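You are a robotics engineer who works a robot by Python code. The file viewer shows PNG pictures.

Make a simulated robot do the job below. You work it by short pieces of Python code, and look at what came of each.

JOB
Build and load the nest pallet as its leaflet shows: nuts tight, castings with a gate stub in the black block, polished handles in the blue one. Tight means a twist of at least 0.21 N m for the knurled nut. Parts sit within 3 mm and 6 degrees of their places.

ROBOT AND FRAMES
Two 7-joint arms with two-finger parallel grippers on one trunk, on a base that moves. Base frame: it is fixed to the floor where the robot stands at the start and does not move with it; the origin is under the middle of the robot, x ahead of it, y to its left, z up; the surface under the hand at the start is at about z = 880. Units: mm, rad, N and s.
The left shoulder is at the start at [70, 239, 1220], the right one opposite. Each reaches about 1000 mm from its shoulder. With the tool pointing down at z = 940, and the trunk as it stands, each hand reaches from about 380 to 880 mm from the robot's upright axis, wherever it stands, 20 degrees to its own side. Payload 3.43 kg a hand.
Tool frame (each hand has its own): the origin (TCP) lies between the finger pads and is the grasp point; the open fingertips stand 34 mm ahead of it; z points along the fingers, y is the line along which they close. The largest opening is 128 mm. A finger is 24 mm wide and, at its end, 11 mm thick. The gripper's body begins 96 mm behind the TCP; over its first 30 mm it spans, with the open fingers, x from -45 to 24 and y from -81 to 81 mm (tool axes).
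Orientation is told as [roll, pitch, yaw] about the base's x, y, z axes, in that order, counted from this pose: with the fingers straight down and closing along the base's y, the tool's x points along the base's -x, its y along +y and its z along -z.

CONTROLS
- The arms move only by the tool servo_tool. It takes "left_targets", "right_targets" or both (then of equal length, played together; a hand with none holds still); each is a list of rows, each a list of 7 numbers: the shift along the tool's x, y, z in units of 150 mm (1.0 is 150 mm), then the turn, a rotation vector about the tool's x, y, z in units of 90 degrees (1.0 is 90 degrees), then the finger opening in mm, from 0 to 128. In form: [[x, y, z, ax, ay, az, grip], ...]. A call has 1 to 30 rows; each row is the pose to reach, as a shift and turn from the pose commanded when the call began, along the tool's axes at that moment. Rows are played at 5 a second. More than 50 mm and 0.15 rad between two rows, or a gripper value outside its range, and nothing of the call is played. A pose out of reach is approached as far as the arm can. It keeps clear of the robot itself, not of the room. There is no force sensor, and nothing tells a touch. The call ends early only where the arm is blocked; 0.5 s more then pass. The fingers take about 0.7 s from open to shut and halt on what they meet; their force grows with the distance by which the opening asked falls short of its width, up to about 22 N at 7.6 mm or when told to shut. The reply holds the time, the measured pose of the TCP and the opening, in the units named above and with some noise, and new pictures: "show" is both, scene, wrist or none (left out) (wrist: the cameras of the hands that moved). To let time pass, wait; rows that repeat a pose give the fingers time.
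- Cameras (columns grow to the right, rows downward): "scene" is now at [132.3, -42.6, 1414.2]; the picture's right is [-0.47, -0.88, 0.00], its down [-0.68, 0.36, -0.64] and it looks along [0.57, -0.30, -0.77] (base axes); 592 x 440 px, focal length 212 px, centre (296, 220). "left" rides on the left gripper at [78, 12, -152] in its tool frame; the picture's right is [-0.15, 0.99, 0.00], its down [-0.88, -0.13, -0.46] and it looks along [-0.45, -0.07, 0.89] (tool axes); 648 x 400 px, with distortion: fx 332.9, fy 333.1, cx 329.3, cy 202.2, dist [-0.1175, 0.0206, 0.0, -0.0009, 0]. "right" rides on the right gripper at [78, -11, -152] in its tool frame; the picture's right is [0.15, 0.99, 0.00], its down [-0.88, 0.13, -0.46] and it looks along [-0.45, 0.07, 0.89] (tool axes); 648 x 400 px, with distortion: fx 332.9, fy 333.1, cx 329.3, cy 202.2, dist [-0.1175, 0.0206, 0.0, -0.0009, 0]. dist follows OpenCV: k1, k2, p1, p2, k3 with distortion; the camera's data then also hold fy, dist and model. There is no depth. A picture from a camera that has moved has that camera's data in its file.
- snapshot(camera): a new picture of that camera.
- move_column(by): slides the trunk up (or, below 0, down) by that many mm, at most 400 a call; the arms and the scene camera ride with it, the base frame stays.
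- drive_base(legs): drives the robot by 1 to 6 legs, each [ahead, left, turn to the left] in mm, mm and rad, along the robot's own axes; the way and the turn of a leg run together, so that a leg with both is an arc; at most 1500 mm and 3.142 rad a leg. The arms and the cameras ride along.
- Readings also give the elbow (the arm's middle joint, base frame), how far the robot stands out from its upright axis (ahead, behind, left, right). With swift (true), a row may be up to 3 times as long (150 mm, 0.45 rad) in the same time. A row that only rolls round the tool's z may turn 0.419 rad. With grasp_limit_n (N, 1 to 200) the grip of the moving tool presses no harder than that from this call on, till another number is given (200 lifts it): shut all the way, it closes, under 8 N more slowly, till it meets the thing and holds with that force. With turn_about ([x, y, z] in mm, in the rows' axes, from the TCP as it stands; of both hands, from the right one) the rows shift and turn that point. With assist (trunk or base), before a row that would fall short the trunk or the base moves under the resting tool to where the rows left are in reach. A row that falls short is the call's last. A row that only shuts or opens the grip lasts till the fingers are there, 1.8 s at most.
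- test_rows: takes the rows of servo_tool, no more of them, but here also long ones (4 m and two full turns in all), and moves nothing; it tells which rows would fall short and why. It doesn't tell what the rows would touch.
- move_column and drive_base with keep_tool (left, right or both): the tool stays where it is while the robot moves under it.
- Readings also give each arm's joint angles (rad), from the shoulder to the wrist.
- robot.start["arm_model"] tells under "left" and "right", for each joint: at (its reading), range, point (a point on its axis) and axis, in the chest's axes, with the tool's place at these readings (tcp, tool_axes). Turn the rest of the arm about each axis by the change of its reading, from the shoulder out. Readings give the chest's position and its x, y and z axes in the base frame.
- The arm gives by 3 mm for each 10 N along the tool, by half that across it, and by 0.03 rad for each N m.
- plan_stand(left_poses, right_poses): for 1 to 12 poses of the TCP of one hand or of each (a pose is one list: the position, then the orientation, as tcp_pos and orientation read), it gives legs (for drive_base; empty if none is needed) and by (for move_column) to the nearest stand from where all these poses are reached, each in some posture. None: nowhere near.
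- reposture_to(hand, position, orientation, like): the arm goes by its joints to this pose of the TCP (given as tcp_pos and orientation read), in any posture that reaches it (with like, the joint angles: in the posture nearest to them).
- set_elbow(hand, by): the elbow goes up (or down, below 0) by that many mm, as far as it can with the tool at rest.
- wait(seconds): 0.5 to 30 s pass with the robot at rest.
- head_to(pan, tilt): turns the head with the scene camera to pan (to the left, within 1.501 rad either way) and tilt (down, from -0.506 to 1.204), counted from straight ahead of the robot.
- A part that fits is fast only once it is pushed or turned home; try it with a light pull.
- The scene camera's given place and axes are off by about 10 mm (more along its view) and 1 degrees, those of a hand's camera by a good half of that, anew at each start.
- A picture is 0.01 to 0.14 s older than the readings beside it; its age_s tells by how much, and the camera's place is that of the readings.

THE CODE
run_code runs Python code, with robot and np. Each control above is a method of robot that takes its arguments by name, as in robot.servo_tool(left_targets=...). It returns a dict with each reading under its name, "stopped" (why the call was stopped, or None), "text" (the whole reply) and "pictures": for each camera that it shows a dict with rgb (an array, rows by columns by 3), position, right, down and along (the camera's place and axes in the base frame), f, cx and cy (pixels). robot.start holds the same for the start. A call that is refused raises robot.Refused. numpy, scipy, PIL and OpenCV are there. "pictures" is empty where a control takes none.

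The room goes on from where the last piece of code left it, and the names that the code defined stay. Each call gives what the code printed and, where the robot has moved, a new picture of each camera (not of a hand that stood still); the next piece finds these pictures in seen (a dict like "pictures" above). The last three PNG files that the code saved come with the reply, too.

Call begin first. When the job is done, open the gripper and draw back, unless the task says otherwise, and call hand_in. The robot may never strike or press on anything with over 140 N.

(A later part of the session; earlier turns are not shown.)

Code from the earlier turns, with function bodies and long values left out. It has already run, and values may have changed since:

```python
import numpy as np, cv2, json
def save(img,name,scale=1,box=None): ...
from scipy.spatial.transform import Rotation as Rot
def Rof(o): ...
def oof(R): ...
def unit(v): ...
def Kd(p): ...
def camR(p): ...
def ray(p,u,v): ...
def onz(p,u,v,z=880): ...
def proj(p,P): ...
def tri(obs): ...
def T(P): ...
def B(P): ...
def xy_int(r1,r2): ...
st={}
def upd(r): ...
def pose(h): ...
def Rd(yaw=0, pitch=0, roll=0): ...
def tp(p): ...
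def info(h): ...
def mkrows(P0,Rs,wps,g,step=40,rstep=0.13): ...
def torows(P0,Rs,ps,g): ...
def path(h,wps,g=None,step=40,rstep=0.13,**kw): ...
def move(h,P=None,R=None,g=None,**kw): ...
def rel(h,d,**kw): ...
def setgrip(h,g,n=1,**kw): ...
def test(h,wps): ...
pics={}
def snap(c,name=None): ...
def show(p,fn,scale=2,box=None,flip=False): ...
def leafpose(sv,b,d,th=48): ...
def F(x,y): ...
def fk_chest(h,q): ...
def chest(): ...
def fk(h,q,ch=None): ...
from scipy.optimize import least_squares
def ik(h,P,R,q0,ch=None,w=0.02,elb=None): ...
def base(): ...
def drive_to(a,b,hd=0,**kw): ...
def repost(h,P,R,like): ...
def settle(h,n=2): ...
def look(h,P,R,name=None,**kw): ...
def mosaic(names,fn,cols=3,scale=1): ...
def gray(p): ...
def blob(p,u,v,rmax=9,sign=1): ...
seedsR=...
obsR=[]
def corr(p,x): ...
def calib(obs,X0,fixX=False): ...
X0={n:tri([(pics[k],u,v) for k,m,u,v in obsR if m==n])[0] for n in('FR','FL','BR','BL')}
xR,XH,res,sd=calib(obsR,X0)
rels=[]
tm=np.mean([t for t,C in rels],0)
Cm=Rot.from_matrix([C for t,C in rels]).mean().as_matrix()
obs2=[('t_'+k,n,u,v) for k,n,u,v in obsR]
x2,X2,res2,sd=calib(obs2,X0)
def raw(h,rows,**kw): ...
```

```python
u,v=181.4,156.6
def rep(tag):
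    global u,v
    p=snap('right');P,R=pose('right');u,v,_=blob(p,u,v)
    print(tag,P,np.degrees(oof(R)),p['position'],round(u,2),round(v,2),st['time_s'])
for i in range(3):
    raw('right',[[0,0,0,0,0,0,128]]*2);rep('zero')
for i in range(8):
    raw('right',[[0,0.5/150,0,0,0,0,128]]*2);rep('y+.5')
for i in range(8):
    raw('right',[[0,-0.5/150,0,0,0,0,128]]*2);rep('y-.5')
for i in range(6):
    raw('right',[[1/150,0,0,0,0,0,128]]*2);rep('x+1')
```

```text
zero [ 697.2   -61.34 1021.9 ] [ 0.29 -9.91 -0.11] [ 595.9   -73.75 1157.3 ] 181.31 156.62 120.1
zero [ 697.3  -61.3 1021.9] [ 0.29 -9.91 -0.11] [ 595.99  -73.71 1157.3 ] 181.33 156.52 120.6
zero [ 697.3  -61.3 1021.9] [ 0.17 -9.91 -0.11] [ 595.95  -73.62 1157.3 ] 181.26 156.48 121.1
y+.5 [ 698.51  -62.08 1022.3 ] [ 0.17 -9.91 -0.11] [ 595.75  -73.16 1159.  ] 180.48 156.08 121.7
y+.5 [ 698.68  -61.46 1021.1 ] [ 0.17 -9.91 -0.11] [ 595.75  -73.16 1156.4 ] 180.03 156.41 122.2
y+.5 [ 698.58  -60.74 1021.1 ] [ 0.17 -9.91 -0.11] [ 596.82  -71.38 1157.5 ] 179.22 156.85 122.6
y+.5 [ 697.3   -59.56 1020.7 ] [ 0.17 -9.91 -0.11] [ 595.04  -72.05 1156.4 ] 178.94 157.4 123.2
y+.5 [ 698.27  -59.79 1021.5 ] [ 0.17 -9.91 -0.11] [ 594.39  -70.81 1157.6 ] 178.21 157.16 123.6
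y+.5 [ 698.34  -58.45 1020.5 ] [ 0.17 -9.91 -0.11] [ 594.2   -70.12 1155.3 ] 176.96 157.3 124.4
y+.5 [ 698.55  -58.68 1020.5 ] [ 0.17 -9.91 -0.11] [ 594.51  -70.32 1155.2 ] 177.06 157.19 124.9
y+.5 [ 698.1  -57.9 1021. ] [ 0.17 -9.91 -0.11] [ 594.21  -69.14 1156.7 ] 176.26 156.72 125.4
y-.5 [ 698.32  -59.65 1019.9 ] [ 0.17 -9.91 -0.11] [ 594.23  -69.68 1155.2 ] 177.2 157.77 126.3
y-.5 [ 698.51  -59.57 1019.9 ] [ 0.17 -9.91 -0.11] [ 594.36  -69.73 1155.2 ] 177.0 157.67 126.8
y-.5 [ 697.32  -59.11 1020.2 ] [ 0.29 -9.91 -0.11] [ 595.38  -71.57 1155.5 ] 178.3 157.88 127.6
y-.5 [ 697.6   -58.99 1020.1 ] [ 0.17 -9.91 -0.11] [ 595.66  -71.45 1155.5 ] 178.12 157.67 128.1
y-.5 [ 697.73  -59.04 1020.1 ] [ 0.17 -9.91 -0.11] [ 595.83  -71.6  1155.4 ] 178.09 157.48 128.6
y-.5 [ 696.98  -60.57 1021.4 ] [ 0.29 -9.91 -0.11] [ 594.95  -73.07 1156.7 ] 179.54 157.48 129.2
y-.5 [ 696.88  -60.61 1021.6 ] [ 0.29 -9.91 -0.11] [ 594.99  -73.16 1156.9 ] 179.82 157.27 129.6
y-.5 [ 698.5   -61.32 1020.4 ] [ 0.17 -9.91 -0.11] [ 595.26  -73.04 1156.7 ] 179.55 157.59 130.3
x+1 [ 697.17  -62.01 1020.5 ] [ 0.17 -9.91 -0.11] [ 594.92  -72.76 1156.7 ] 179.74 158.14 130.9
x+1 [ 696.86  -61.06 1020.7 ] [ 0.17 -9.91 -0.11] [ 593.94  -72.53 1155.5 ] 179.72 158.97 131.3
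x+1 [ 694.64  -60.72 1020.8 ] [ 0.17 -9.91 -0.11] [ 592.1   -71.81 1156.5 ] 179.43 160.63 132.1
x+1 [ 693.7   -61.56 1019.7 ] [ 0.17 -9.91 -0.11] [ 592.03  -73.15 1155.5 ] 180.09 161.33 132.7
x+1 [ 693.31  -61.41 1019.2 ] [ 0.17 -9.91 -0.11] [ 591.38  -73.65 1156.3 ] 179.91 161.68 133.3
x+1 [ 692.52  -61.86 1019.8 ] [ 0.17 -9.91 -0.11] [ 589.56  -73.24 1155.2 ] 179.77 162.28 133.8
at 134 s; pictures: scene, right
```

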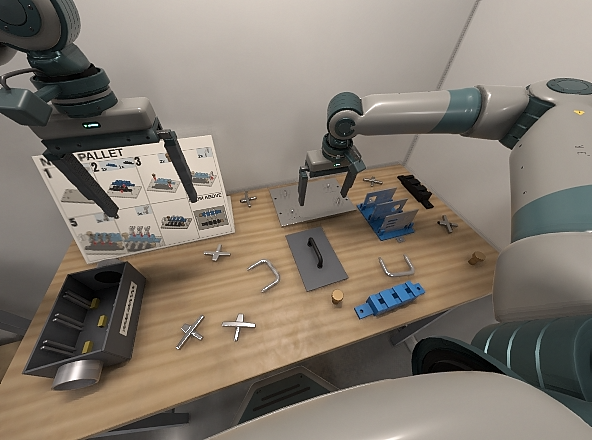

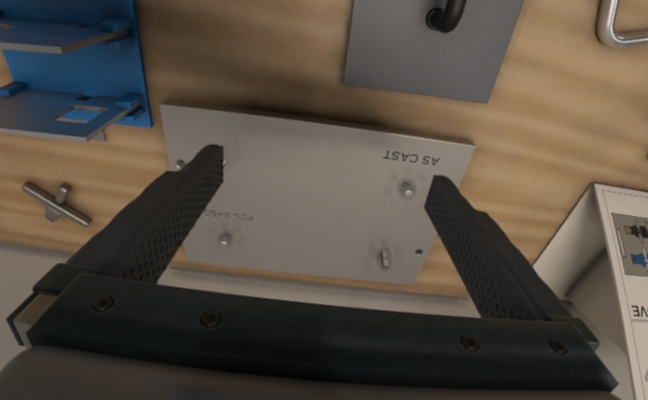

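```python
def zoom(p,u,v,r=30,sc=10,marks=None,gain=1.0,grid=10,gamma=1.0,rv=None):
    rv=rv or r
    u0,v0=int(round(u))-r,int(round(v))-rv
    M=np.array([[1/sc,0,u0-0.5+0.5/sc],[0,1/sc,v0-0.5+0.5/sc]])
    im=cv2.warpAffine(p['rgb'],M,(2*r*sc,2*rv*sc),flags=cv2.INTER_CUBIC|cv2.WARP_INVERSE_MAP)
    im=np.clip(255*(im/255*gain)**gamma,0,255).astype(np.uint8).copy()
    f=lambda a,b:(int(round((a-u0+0.5)*sc-0.5)),int(round((b-v0+0.5)*sc-0.5)))
    if grid:
        for a in range(-(-u0//grid)*grid,u0+2*r,grid):
            x=f(a,0)[0];cv2.line(im,(x,0),(x,8),(0,255,0),1);cv2.putText(im,str(a),(x-12,20),0,0.4,(0,255,0),1)
            for b in range(-(-v0//grid)*grid,v0+2*rv,grid): cv2.circle(im,f(a,b),1,(0,255,0),-1)
        for b in range(-(-v0//grid)*grid,v0+2*rv,grid):
            y=f(0,b)[1];cv2.line(im,(0,y),(8,y),(0,255,0),1);cv2.putText(im,str(b),(10,y+4),0,0.4,(0,255,0),1)
    if marks is not None:
        for m in np.atleast_2d(marks): cv2.circle(im,f(*m),2,(255,0,0),-1)
    return im
p=corr(pics['t_calR2'],x2);P,R=p['tcp']
tips=np.array([[sx*12,sy*64,34] for sx in(1,-1) for sy in(1,-1)])
m=proj(p,P+tips@R.T);print(m)
q=pics['c1a'];P,R=q['tcp'];m2=proj(q,P+tips@R.T);print(m2)
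mosaic([zoom(p,210,170,35,9,m,1.5),zoom(p,445,195,35,9,m,1.5),zoom(q,210,210,35,9,m2,1.5),zoom(q,455,180,35,9,m2,1.5)],'a.png',2)
```

```text
[[432.17 172.72]
 [224.46 146.35]
 [422.24 206.31]
 [224.52 182.71]]
[[431.97 143.73]
 [219.01 173.11]
 [432.38 181.16]
 [229.79 207.68]]
at 134 s; pictures: a.png
```

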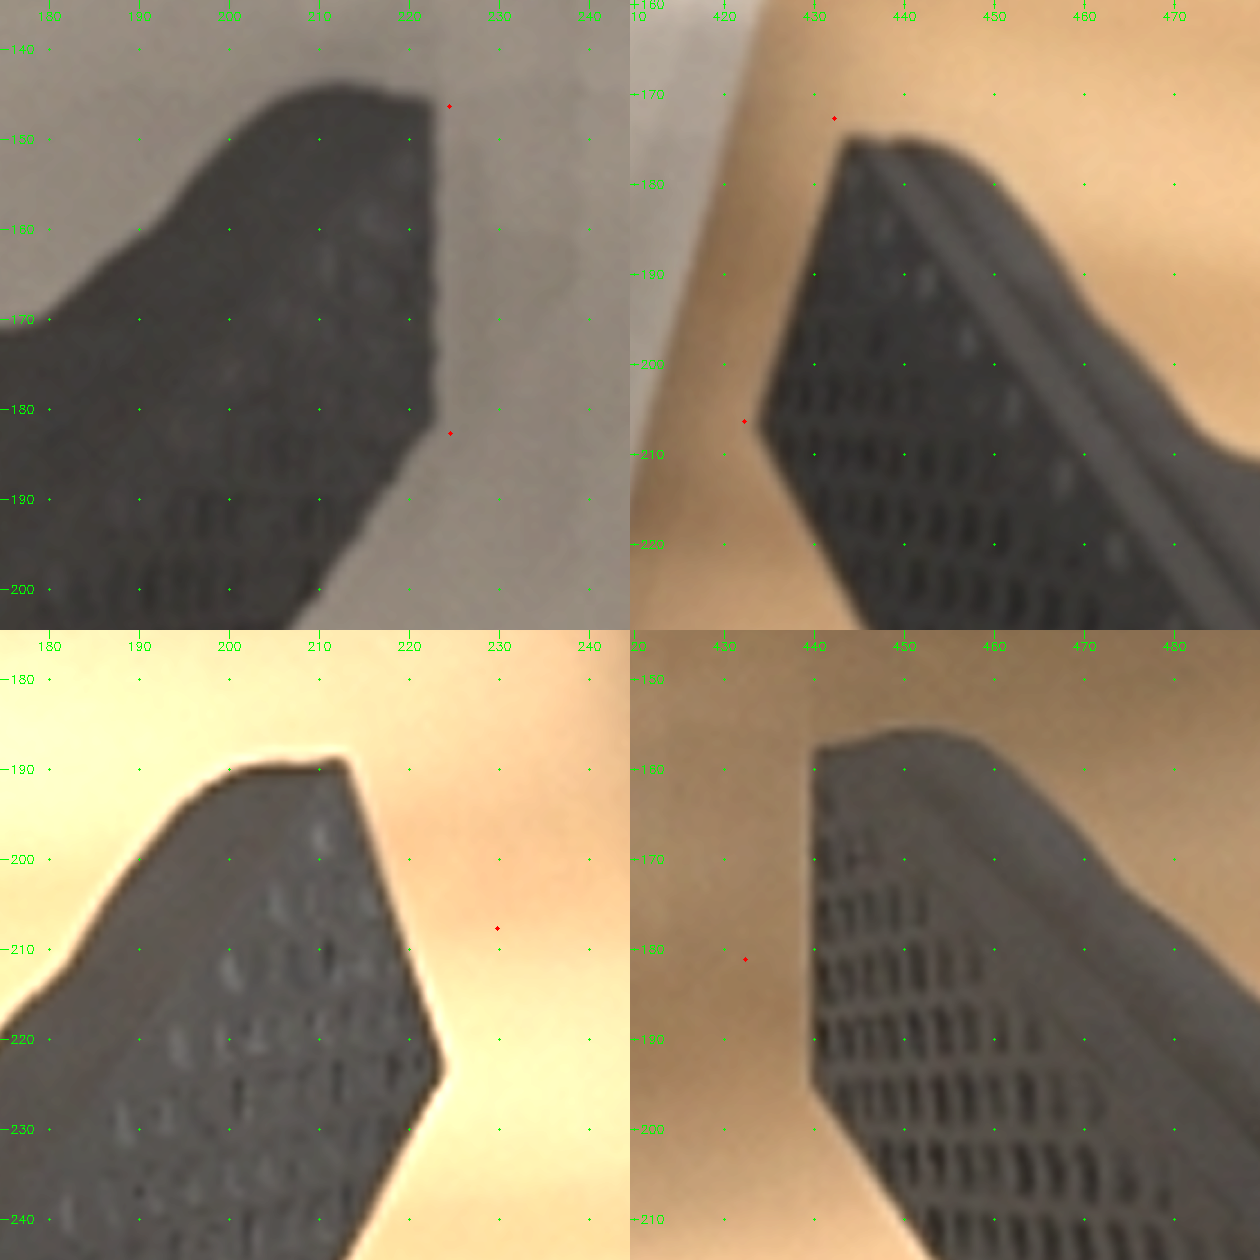

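```python
move('left',(560,450,1180),Rd(0));info('left')
poses=[((700,110,1040),Rd(-35,-5)),((660,40,1080),Rd(-5,-10)),((780,-260,1070),Rd(40)),((700,-240,1100),Rd(30,-10))]
for i,(P,R) in enumerate(poses):
    look('right',P,R,'calR%d'%(12+i));info('right')
move('right',(680,-300,1150),Rd(0));info('right')
mosaic(['calR%d'%i for i in range(12,16)],'a.png',2)
for P,R in [((700,150,1100),Rd(-50)),((740,60,1020),Rd(-70)),((760,30,980),Rd(0)),((720,-20,1050),Rd(-20,-10)),((740,-40,1020),Rd(-20,0,-25))]:
    print(ik('left',np.array(P),R,st['left_joint angles']))
```

```text
left P [ 558.58  448.4  1177.8 ] rpy [ 0.06  0.11 -0.  ] gap 128.1 q [ 1.91  0.93 -1.39  2.2   2.   -1.8   1.34] elb [ 450.  755. 1328.] t 135.9 
right P [ 700.87  108.32 1039.8 ] rpy [  0.    -5.1  -34.89] gap 127.9 q [ 1.79  0.45 -1.73  1.85  1.66 -1.5   2.  ] elb [ 589. -204. 1307.] t 138.5 
right P [ 659.17   41.43 1079.8 ] rpy [ 0.06 -9.74 -5.04] gap 127.9 q [ 1.87  0.67 -1.69  2.11  1.63 -1.5   1.52] elb [ 534. -284. 1327.] t 140.6 
right P [ 780.35 -260.84 1071.7 ] rpy [-0.17 -0.06 40.05] gap 127.9 q [ 1.79  0.96 -1.71  1.42  1.68 -1.63 -0.24] elb [ 459. -377. 1283.] t 144.3 
right P [ 699.27 -237.89 1100.5 ] rpy [ 0.06 -9.63 29.68] gap 127.9 q [ 1.86  1.19 -1.66  1.82  1.7  -1.55  0.13] elb [ 376. -432. 1277.] t 146.8 
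right P [ 679.26 -303.71 1149.4 ] rpy [ 0.52 -0.29  0.11] gap 127.9 q [ 1.97  1.18 -1.68  1.66  1.75 -1.81  0.5 ] elb [ 371. -433. 1298.] t 148.4 
(array([ 1.74,  0.17, -1.52,  1.55,  1.74, -1.66,  0.52]), np.float64(0.0), array([ 607.,  473., 1302.]))
(array([ 1.65, -0.07, -1.61,  1.22,  1.66, -1.55,  0.05]), np.float64(0.0), array([ 611.,  373., 1259.]))
(array([ 1.6 , -0.17, -1.67,  1.02,  1.65, -1.5 ,  1.18]), np.float64(0.0), array([ 603.,  329., 1238.]))
(array([ 1.72, -0.19, -1.63,  1.24,  1.59, -1.45,  1.08]), np.float64(0.0), array([ 597.,  321., 1289.]))
(array([ 1.53, -0.13, -1.48,  1.03,  1.8 , -1.32,  0.77]), np.float64(0.0), array([ 608.,  347., 1216.]))
at 148 s; pictures: scene, right, left, a.png
```

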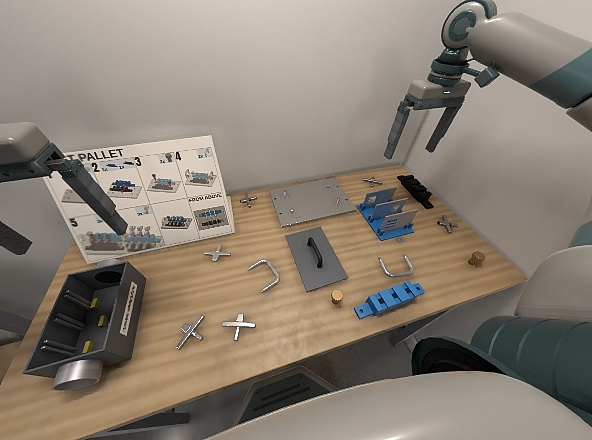

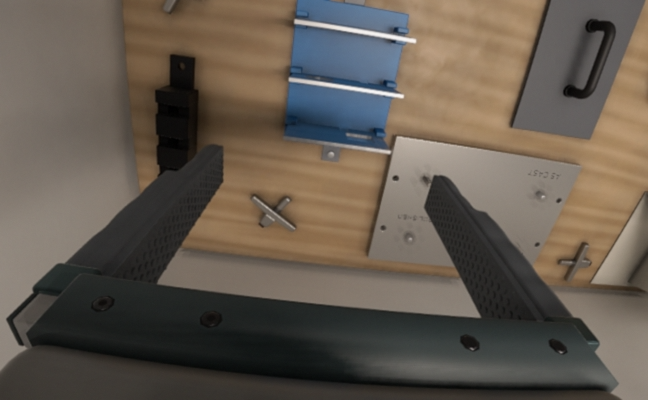

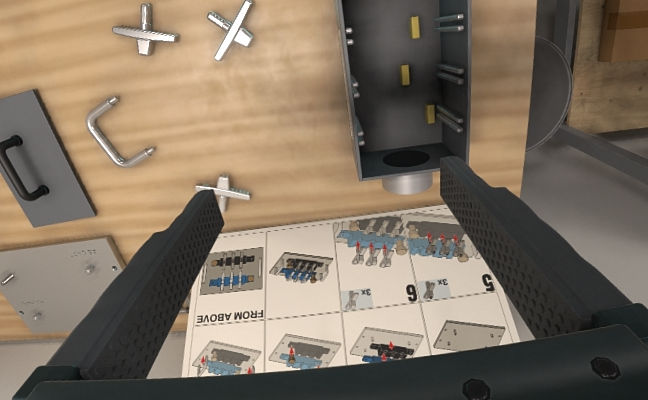

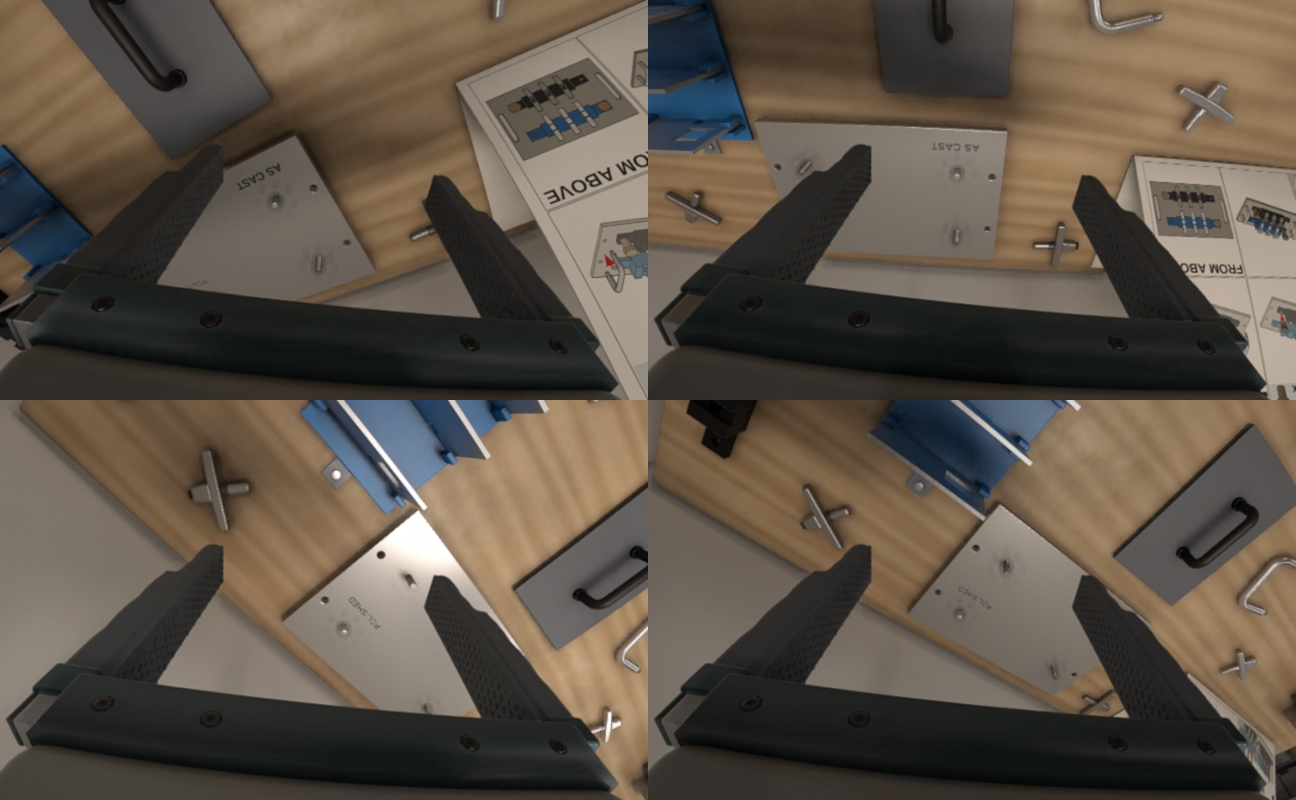

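```python
snap('right','calR16')
poses=[((620,220,1150),Rd(-50,-10)),((700,130,1080),Rd(-50)),((740,60,1010),Rd(-85)),((760,30,980),Rd(0)),((720,-20,1040),Rd(-20,-10)),((740,-30,1020),Rd(-20,0,-25)),((745,20,1020),Rd(-130)),((740,40,1010),Rd(40)),((700,30,1000),Rd(0,-25)),((600,30,1060),Rd(0,-15))]
for i,(P,R) in enumerate(poses):
    look('left',P,R,'calL%d'%i);info('left')
mosaic(['calL%d'%i for i in range(6)],'a.png',2);mosaic(['calL%d'%i for i in range(6,10)],'b.png',2)
```

```text
left P [ 625.08  223.07 1148.2 ] rpy [  0.11 -10.08 -49.68] gap 128.1 q [ 1.77  0.44 -1.37  2.02  1.74 -1.62  0.74] elb [ 577.  586. 1313.] t 152.0 
left P [ 698.08  128.93 1080.6 ] rpy [  0.11  -0.11 -50.36] gap 128.1 q [ 1.69  0.13 -1.49  1.56  1.69 -1.67  0.55] elb [ 611.  458. 1281.] t 154.2 
left P [ 740.86   57.26 1009.4 ] rpy [ -0.11   0.17 -84.68] gap 128.1 q [ 1.59 -0.06 -1.54  1.24  1.58 -1.6  -0.18] elb [ 615.  376. 1238.] t 156.5 
left P [759.02  32.46 981.7 ] rpy [-0.23  0.11 -0.11] gap 128.1 q [ 1.57 -0.14 -1.59  1.08  1.58 -1.55  1.22] elb [ 608.  341. 1223.] t 160.0 
left P [ 719.29  -20.48 1041.5 ] rpy [  0.11  -9.97 -20.23] gap 128.1 q [ 1.66 -0.18 -1.55  1.28  1.5  -1.52  1.1 ] elb [ 602.  326. 1265.] t 161.6 
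left P [ 740.49  -30.53 1018.5 ] rpy [-25.1   -0.23 -19.6 ] gap 128.1 q [ 1.47 -0.09 -1.36  1.11  1.67 -1.39  0.82] elb [ 609.  365. 1190.] t 163.7 
left P [ 745.56   18.29 1020.7 ] rpy [  -0.06   -0.06 -130.41] gap 128.1 q [ 1.57 -0.17 -1.48  1.1   1.52 -1.65 -1.02] elb [ 603.  332. 1235.] t 168.0 
left P [ 739.1    43.07 1009.7 ] rpy [ 0.23 -0.34 39.82] gap 128.1 q [ 1.5  -0.11 -1.42  1.2   1.45 -1.7   1.98] elb [ 612.  358. 1210.] t 174.1 
left P [ 700.3    27.97 1000.  ] rpy [ -0.34 -24.98   0.29] gap 128.1 q [ 1.57 -0.07 -1.63  1.65  1.13 -1.58  1.74] elb [ 617.  368. 1235.] t 176.5 
left P [ 599.94   30.38 1059.7 ] rpy [ -0.06 -15.07   0.23] gap 128.1 q [ 1.63 -0.09 -1.49  1.81  1.39 -1.71  1.88] elb [ 612.  360. 1265.] t 178.2
at 178 s; pictures: scene, left, a.png, b.png
```

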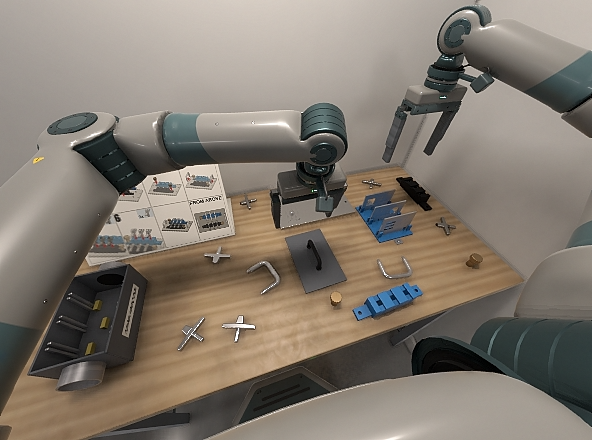

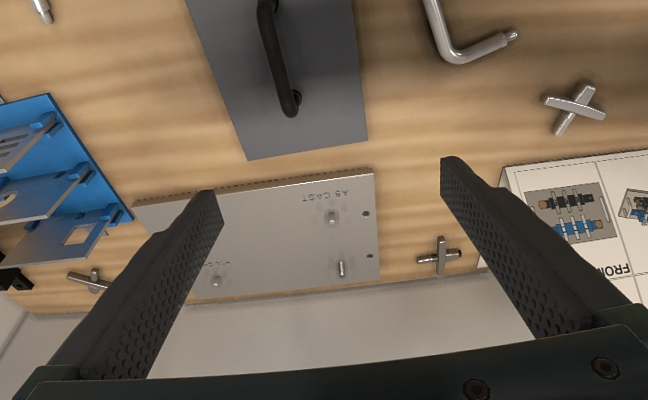

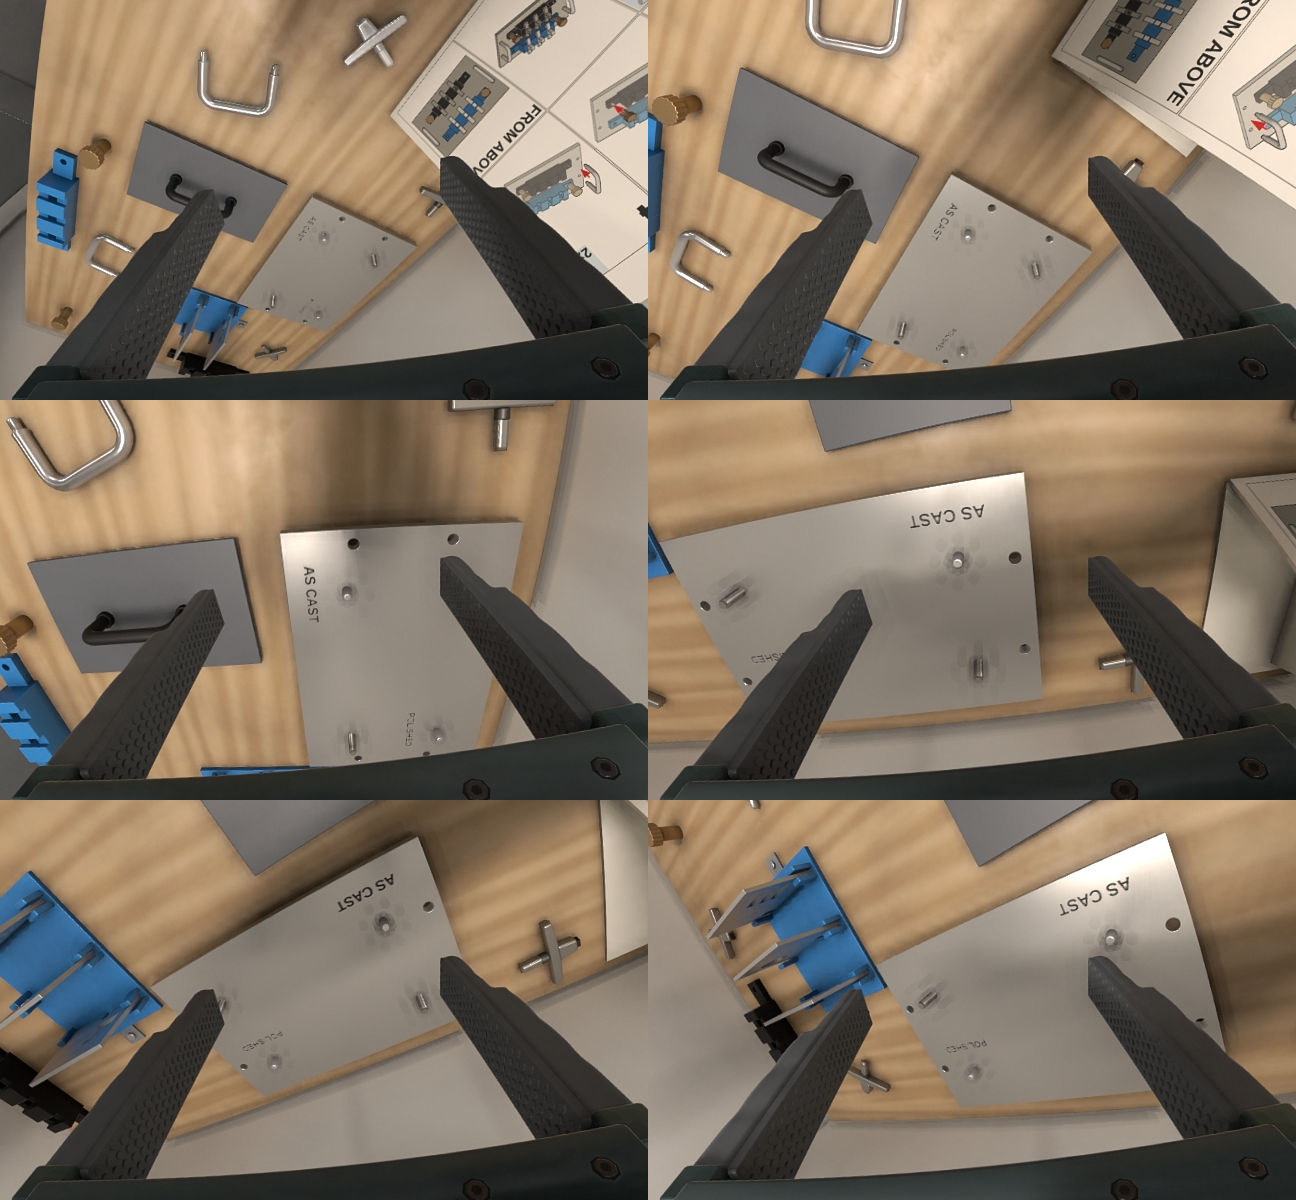

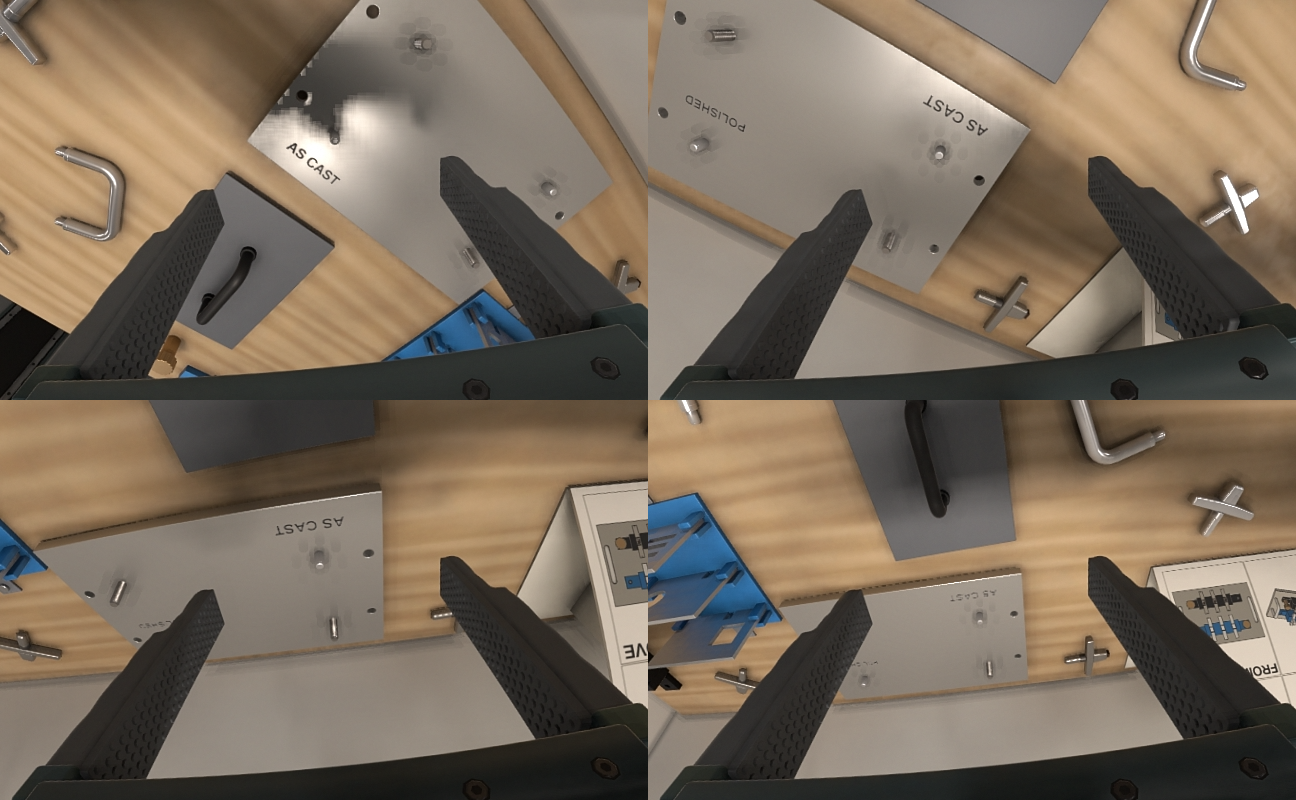

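```python
seedsR.update({12:dict(FL=(313,188),BL=(347,242)),13:dict(FL=(343,177),BL=(342,229),FR=(130,166)),14:dict(FR=(381,155),BR=(324,200)),15:dict(FR=(328,148),BR=(293,192),BL=(426,275)),16:dict(FR=(396,178),BR=(383,228),BL=(537,244),FL=(559,200))})
seedsL={0:dict(FL=(342,218),BL=(385,239),FR=(268,317),BR=(304,321)),1:dict(FL=(343,208),BL=(401,239),FR=(247,344),BR=(297,361)),2:dict(FL=(353,143),BL=(453,139),FR=(358,358)),3:dict(FL=(366,157),BL=(376,248),FR=(57,206),BR=(99,281)),4:dict(FL=(428,106),BR=(244,267)),5:dict(FL=(524,124),FR=(261,209),BR=(297,269)),6:dict(BL=(372,11),BR=(559,215)),7:dict(FR=(32,17),BR=(15,113),FL=(331,180),BL=(286,249)),8:dict(FL=(368,153),BL=(371,210),FR=(89,194)),9:dict(FL=(366,213),BL=(370,256))}
OBS=[]
for h,pre,sd_ in(('right','calR',seedsR),('left','calL',seedsL)):
    for i,d in sd_.items():
        for n,(u,v) in d.items():
            p=pics[pre+str(i)];dist=np.linalg.norm(XH[n]-p['position'])
            uu,vv,ax=blob(p,u,v,rmax=4.7*333/dist+2.0)
            if np.hypot(uu-u,vv-v)>1.5: print('odd',pre,i,n,uu-u,vv-v);continue
            OBS.append((h,pre+str(i),n,uu,vv))
NOM={}
for h,pre,N in(('right','calR',17),('left','calL',10)):
    ts=[];Cs=[]
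    for i in range(N):
        p=pics[pre+str(i)];P,R=p['tcp'];ts.append(R.T@(p['position']-P));Cs.append(R.T@camR(p))
    NOM[h]=(np.mean(ts,0),Rot.from_matrix(Cs).mean().as_matrix());print(NOM[h][0],np.std(ts,0))
def tcpest(p,h):
    P,R=p['tcp'];return 0.5*(P+p.get('pos0',p['position'])-R@NOM[h][0]),R
def mkcam(p,P,R,t,C):
    q={k:p[k] for k in('f','fy','cx','cy','dist','rgb') if k in p};q['position']=P+R@t;q['right'],q['down'],q['along']=(R@C).T;q['tcp']=(P,R);return q
TIPS={'right':[((12,-64),(222.9,146.0)),((-12,-64),(222.9,181.5)),((12,64),(433.4,174.5)),((-12,64),(423.5,207.0))],'left':[((12,-64),(213.0,188.7)),((-12,-64),(224.0,223.3)),((12,64),(439.7,157.7)),((-12,64),(439.6,195.0))]}
keys=sorted({o[1] for o in OBS});hn=['FL','BL','FR','BR']
def unpack(z):
    M={h:(NOM[h][0]+z[6*i:6*i+3],Rot.from_rotvec(z[6*i+3:6*i+6]/300).as_matrix()@NOM[h][1]) for i,h in enumerate(('right','left'))}
    return M,dict(zip(hn,z[12:24].reshape(4,3))),z[24:27],dict(zip(keys,z[27:].reshape(-1,3)))
def fBA(z,wt=1):
    M,X,fg,off=unpack(z);e=[]
    cams={}
    for h,k,n,u,v in OBS:
        if k not in cams: P,R=tcpest(pics[k],h);cams[k]=mkcam(pics[k],P+off[k],R,*M[h])
        e.append((proj(cams[k],X[n])[0]-(u,v))/0.25)
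    for h in M:
        c=mkcam(pics['calR0'],np.zeros(3),np.eye(3),*M[h])
        for (x,y),uv in TIPS[h]: e.append(wt*(proj(c,[x/12*(12+fg[0]),y/64*(64+fg[1]),34+fg[2]])[0]-uv)/0.3)
    e.append(fg/np.array([1,.3,.7]));e.append(z[27:]/0.45)
    return np.concatenate(e)
z0=np.r_[np.zeros(12),np.concatenate([XH[n] for n in hn]),np.zeros(3+3*len(keys))]
for wt in(0.001,1):
    s_=least_squares(fBA,z0,args=(wt,),loss='soft_l1',f_scale=2);M,XH2,fg,off=unpack(s_.x)
    n=2*len(OBS);sdv=np.sqrt(np.diag(np.linalg.inv(s_.jac.T@s_.jac)))
    print(s_.x[:12],sdv[:12]);print(XH2,fg,'res px',s_.fun[:n].std()*.25,'tips',s_.fun[n:n+16]*.3/wt,'off',s_.x[27:].std())
```

```text
odd calR 13 BL -3.1500244140625 -0.8961334228515625
odd calR 15 BR -3.425140380859375 -0.15838623046875
odd calL 0 FR 1.204071044921875 1.898193359375
odd calL 1 FR 1.0419921875 -1.881134033203125
[  77.22  -11.13 -151.86] [0.97 0.75 0.87]
[  77.52   11.38 -152.13] [0.96 0.66 0.63]
[ 3.06 -1.28 -3.81 -2.62 -1.69  0.69  2.81  0.17 13.49 -2.37  0.71 -1.13] [0.44 0.47 0.74 0.34 0.36 0.33 0.39 0.43 0.74 0.34 0.28 0.34]
{'FL': array([761.31,  60.42, 893.47]), 'BL': array([841.41,  60.94, 893.32]), 'FR': array([ 762.96, -195.72,  893.3 ]), 'BR': array([ 843.07, -195.38,  893.21])} [-0.  0. -0.] res px 0.11083647824632076 tips [ 1.9  -1.1   1.65 -0.13 -0.89 -1.58 -1.19 -0.49  1.09 -0.58  1.7   0.43 -1.43 -0.37 -1.35  0.91] off 0.44646581658217804
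[ 3.33 -1.04 -3.14 -2.54 -1.97  0.74  2.34  0.12 13.69 -2.41  0.94 -1.13] [0.34 0.25 0.59 0.29 0.31 0.23 0.3  0.24 0.58 0.29 0.26 0.23]
{'FL': array([761.35,  60.35, 893.26]), 'BL': array([841.36,  60.88, 893.13]), 'FR': array([ 762.96, -195.51,  893.11]), 'BR': array([ 843.  , -195.19,  893.02])} [-0.41  0.59 -0.39] res px 0.11075522506794841 tips [ 0.17  0.06  0.03 -0.11 -0.01 -0.15 -0.05 -0.13 -0.14  0.14  0.17  0.07  0.01 -0.01  0.02  0.13] off 0.4570329562533761
at 178 s; pictures: none, as the robot has not moved
```

```python
MOUNT=M;HOLES=XH2
CAM={h:MOUNT[h][0] for h in MOUNT}
def cal(p,h,o=None):
    P,R=tcpest(p,h)
    if o is not None: P=P+o
    q=mkcam(p,P,R,*MOUNT[h]);q['hand']=h;q['gap']=p.get('gap');return q
rawpics=dict(pics)
for k in list(pics):
    if k.startswith('t_'): del pics[k];continue
    if 'tcp' in pics[k]:
        h='left' if (k.startswith('calL') or k.startswith('leaf') or k in('c1a','c2a','c3a','c3b')) else 'right'
        pics[k]=cal(pics[k],h,off.get(k))
def snap(c,name=None):
    r=robot.snapshot(camera=c); p=tp(r['pictures'][c])
    if c!='scene':
        p['tcp']=pose(c); p['gap']=st[c+'_finger_gap'];p=cal(p,c)
    if name: pics[name]=p
    return p
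def ortho(p,c,z,half=(60,60),res=0.15,gain=1,gamma=1,grid=10,marks=None,yaw=0):
    # top view: up=+a, left=+b ; half=(a,b)
    na,nb=int(2*half[0]/res),int(2*half[1]/res)
    A,Bq=np.meshgrid(c[0]+half[0]-(np.arange(na)+.5)*res,c[1]+half[1]-(np.arange(nb)+.5)*res,indexing='ij')
    uv=proj(p,np.stack([A.ravel(),Bq.ravel(),np.full(A.size,z)],1)).astype(np.float32).reshape(na,nb,2)
    im=cv2.remap(p['rgb'],uv[...,0],uv[...,1],cv2.INTER_CUBIC)
    im=np.clip(255*(im/255*gain)**gamma,0,255).astype(np.uint8).copy()
    f=lambda a,b:(int(round((c[1]+half[1]-b)/res-.5)),int(round((c[0]+half[0]-a)/res-.5)))
    if grid:
        As=np.arange(np.ceil((c[0]-half[0])/grid)*grid,c[0]+half[0],grid);Bs=np.arange(np.ceil((c[1]-half[1])/grid)*grid,c[1]+half[1],grid)
        for a in As:
            cv2.putText(im,'%d'%a,(0,f(a,0)[1]+4),0,0.4,(0,255,0),1)
            for b in Bs: cv2.circle(im,f(a,b),1,(0,255,0),-1)
        for b in Bs: cv2.putText(im,'%d'%b,(f(0,b)[0]-14,12),0,0.4,(0,255,0),1)
    if marks is not None:
        for m in marks: cv2.circle(im,f(m[0],m[1]),2,(255,0,0),-1)
    return im
PC=np.mean([HOLES[n] for n in hn],0);d=HOLES['FL']+HOLES['BL']-HOLES['FR']-HOLES['BR'];PY=np.arctan2(-d[0],d[1]);print(PC,np.degrees(PY))
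RP=Rot.from_euler('z',PY).as_matrix()
def PL(a,b,z=0): return PC+RP@np.array([a,b,z],float)
save(ortho(pics['calR1'],PC,893.1,(115,150),0.22),'a.png')
ims=[]
for k,(a,b) in [('calL3',(-45,85)),('calL2',(-45,85)),('calL8',(-45,85)),('calL3',(45,85)),('calL6',(45,85)),('calL8',(45,85)),('calL3',(-45,-85)),('calL8',(-45,-85)),('calL7',(-45,-85)),('calL7',(45,-85)),('calL6',(45,-85)),('calL4',(45,-85))]:
    u,v=proj(pics[k],PL(a,b,8))[0];ims.append(zoom(pics[k],u,v,24,9))
mosaic(ims[:6],'b.png',3);mosaic(ims[6:],'c.png',3)
```

```text
[802.17 -67.37 893.13] 0.3640535789530038
at 178 s; pictures: a.png, b.png, c.png
```

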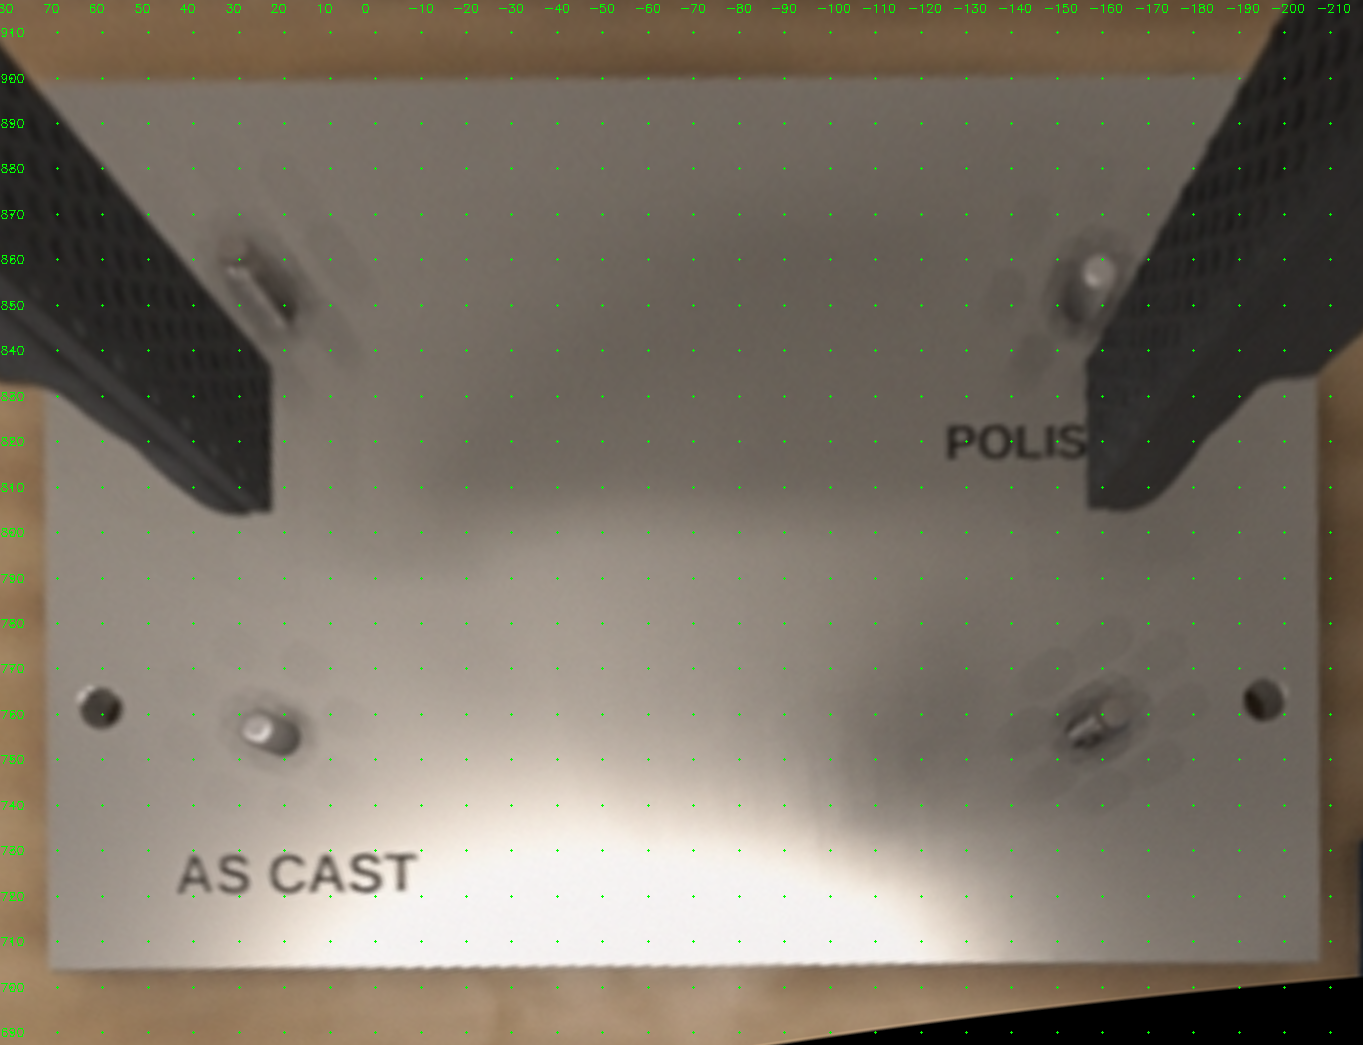

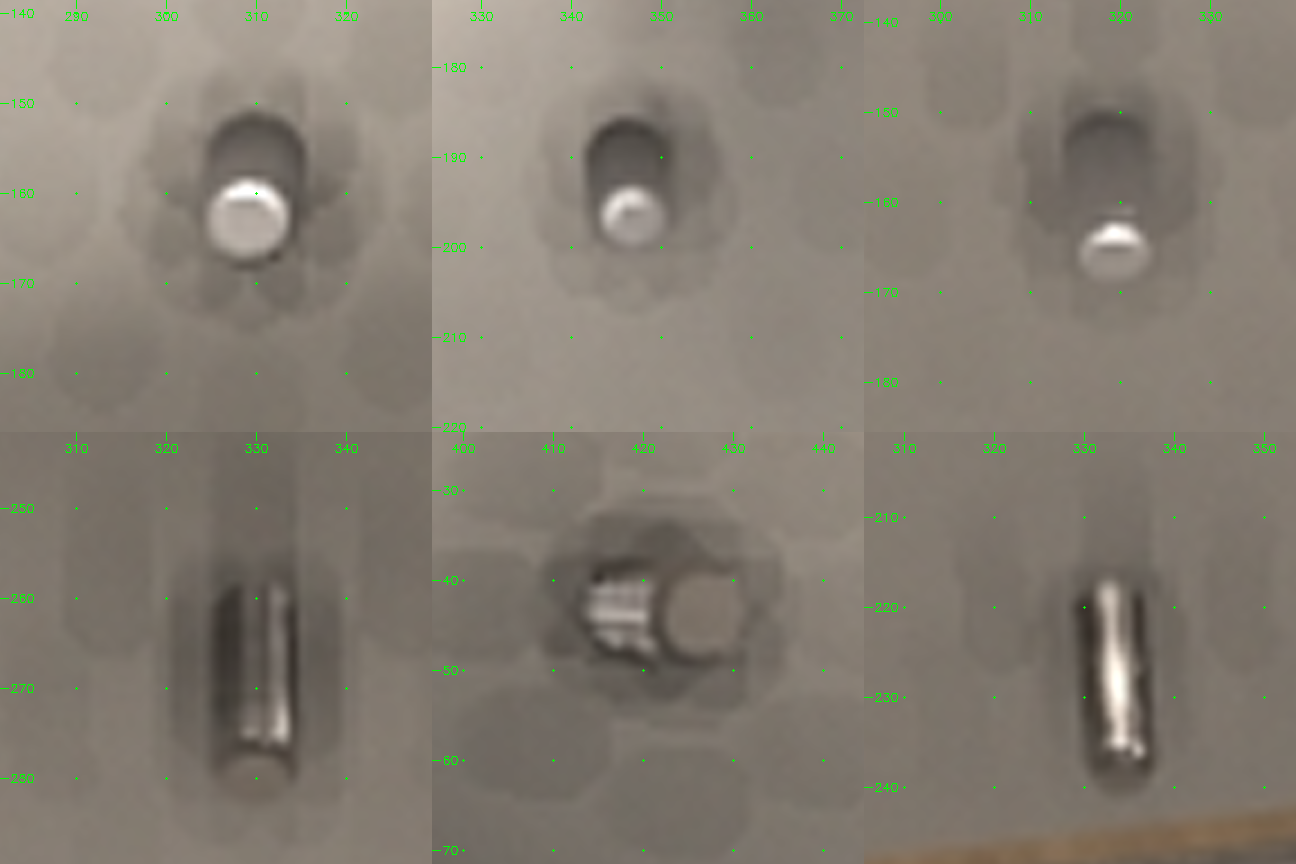

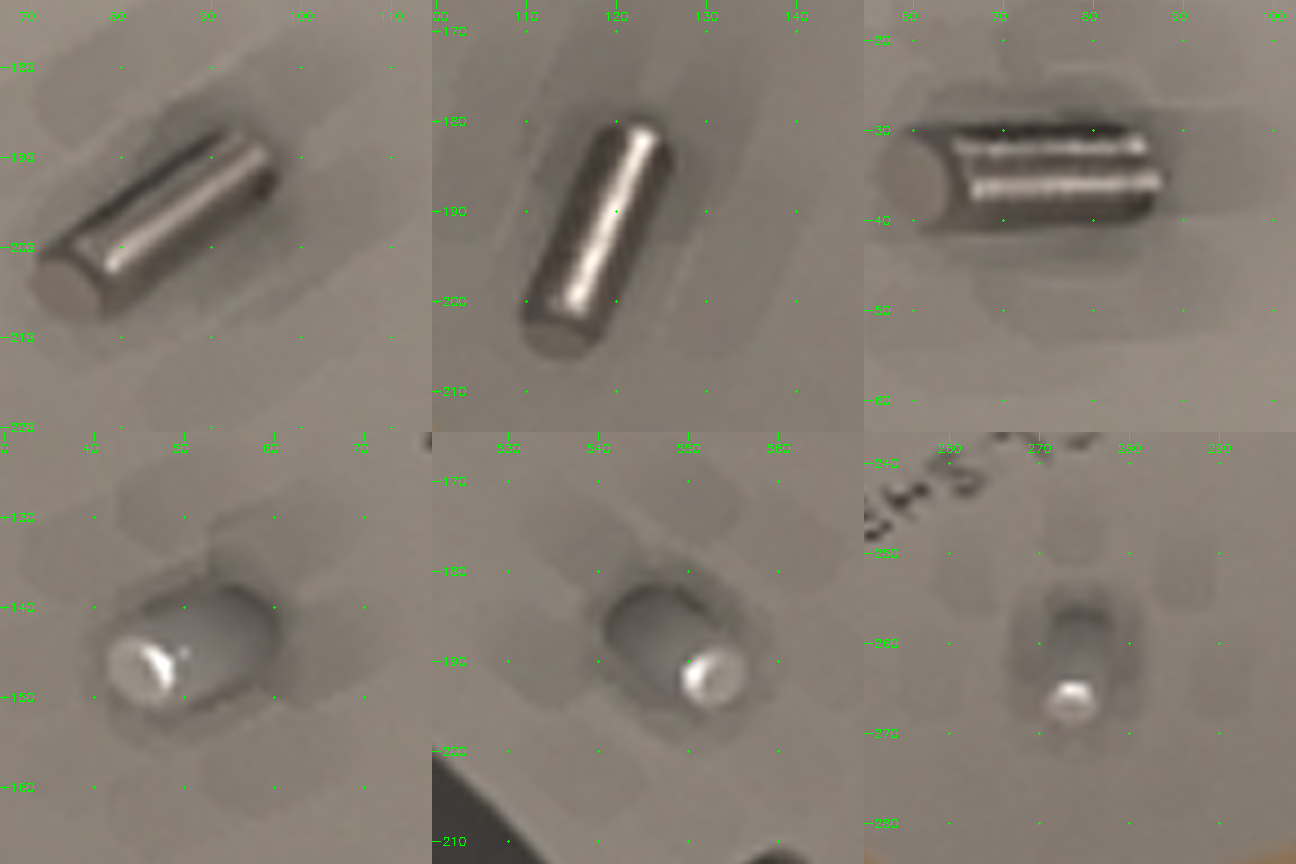

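```python
def inPL(X): return RP.T@(X-PC)
for n,o in dict(pinFL=[('calL3',309,162.8),('calL2',346.8,196.6),('calL8',319.4,165.5)],studBL=[('calL3',329.8,279.8),('calL6',427,43.6),('calL8',334,238.5)],studFR=[('calL3',74.2,204.7),('calL8',114,203.7),('calL7',59.8,35.6)],pinBR=[('calL7',45,147),('calL6',552.8,192),('calL4',273.6,266.6)]).items():
    X,e=tri([(pics[k],u,v) for k,u,v in o]);print(n,X,inPL(X),e)
ims=[]
for k in('calR10','calR15','calL5','calL9'):
    u,v=proj(pics[k],(925,-545,882))[0];ims.append(zoom(pics[k],max(u,50),v,60,5,gain=1.5,grid=20))
mosaic(ims,'a.png',2)
ims=[]
for k in('calL8','calL9','calL4','calL2'):
    u,v=proj(pics[k],(704,72,888))[0];ims.append(zoom(pics[k],u,v,20,12,gain=1.3))
mosaic(ims,'b.png',2)
```

```text
pinFL [754.65  20.38 907.09] [-46.96  88.04  13.96] [0.13, 0.22, 0.14]
studBL [849.08  20.56 916.44] [47.47 87.63 23.31] [0.16, 0.06, 0.1]
studFR [ 756.26 -156.19  916.26] [-46.47 -88.54  23.13] [0.16, 0.4, 0.3]
pinBR [ 849.63 -155.19  906.94] [ 46.9  -88.13  13.81] [0.15, 0.03, 0.12]
at 178 s; pictures: a.png, b.png
```

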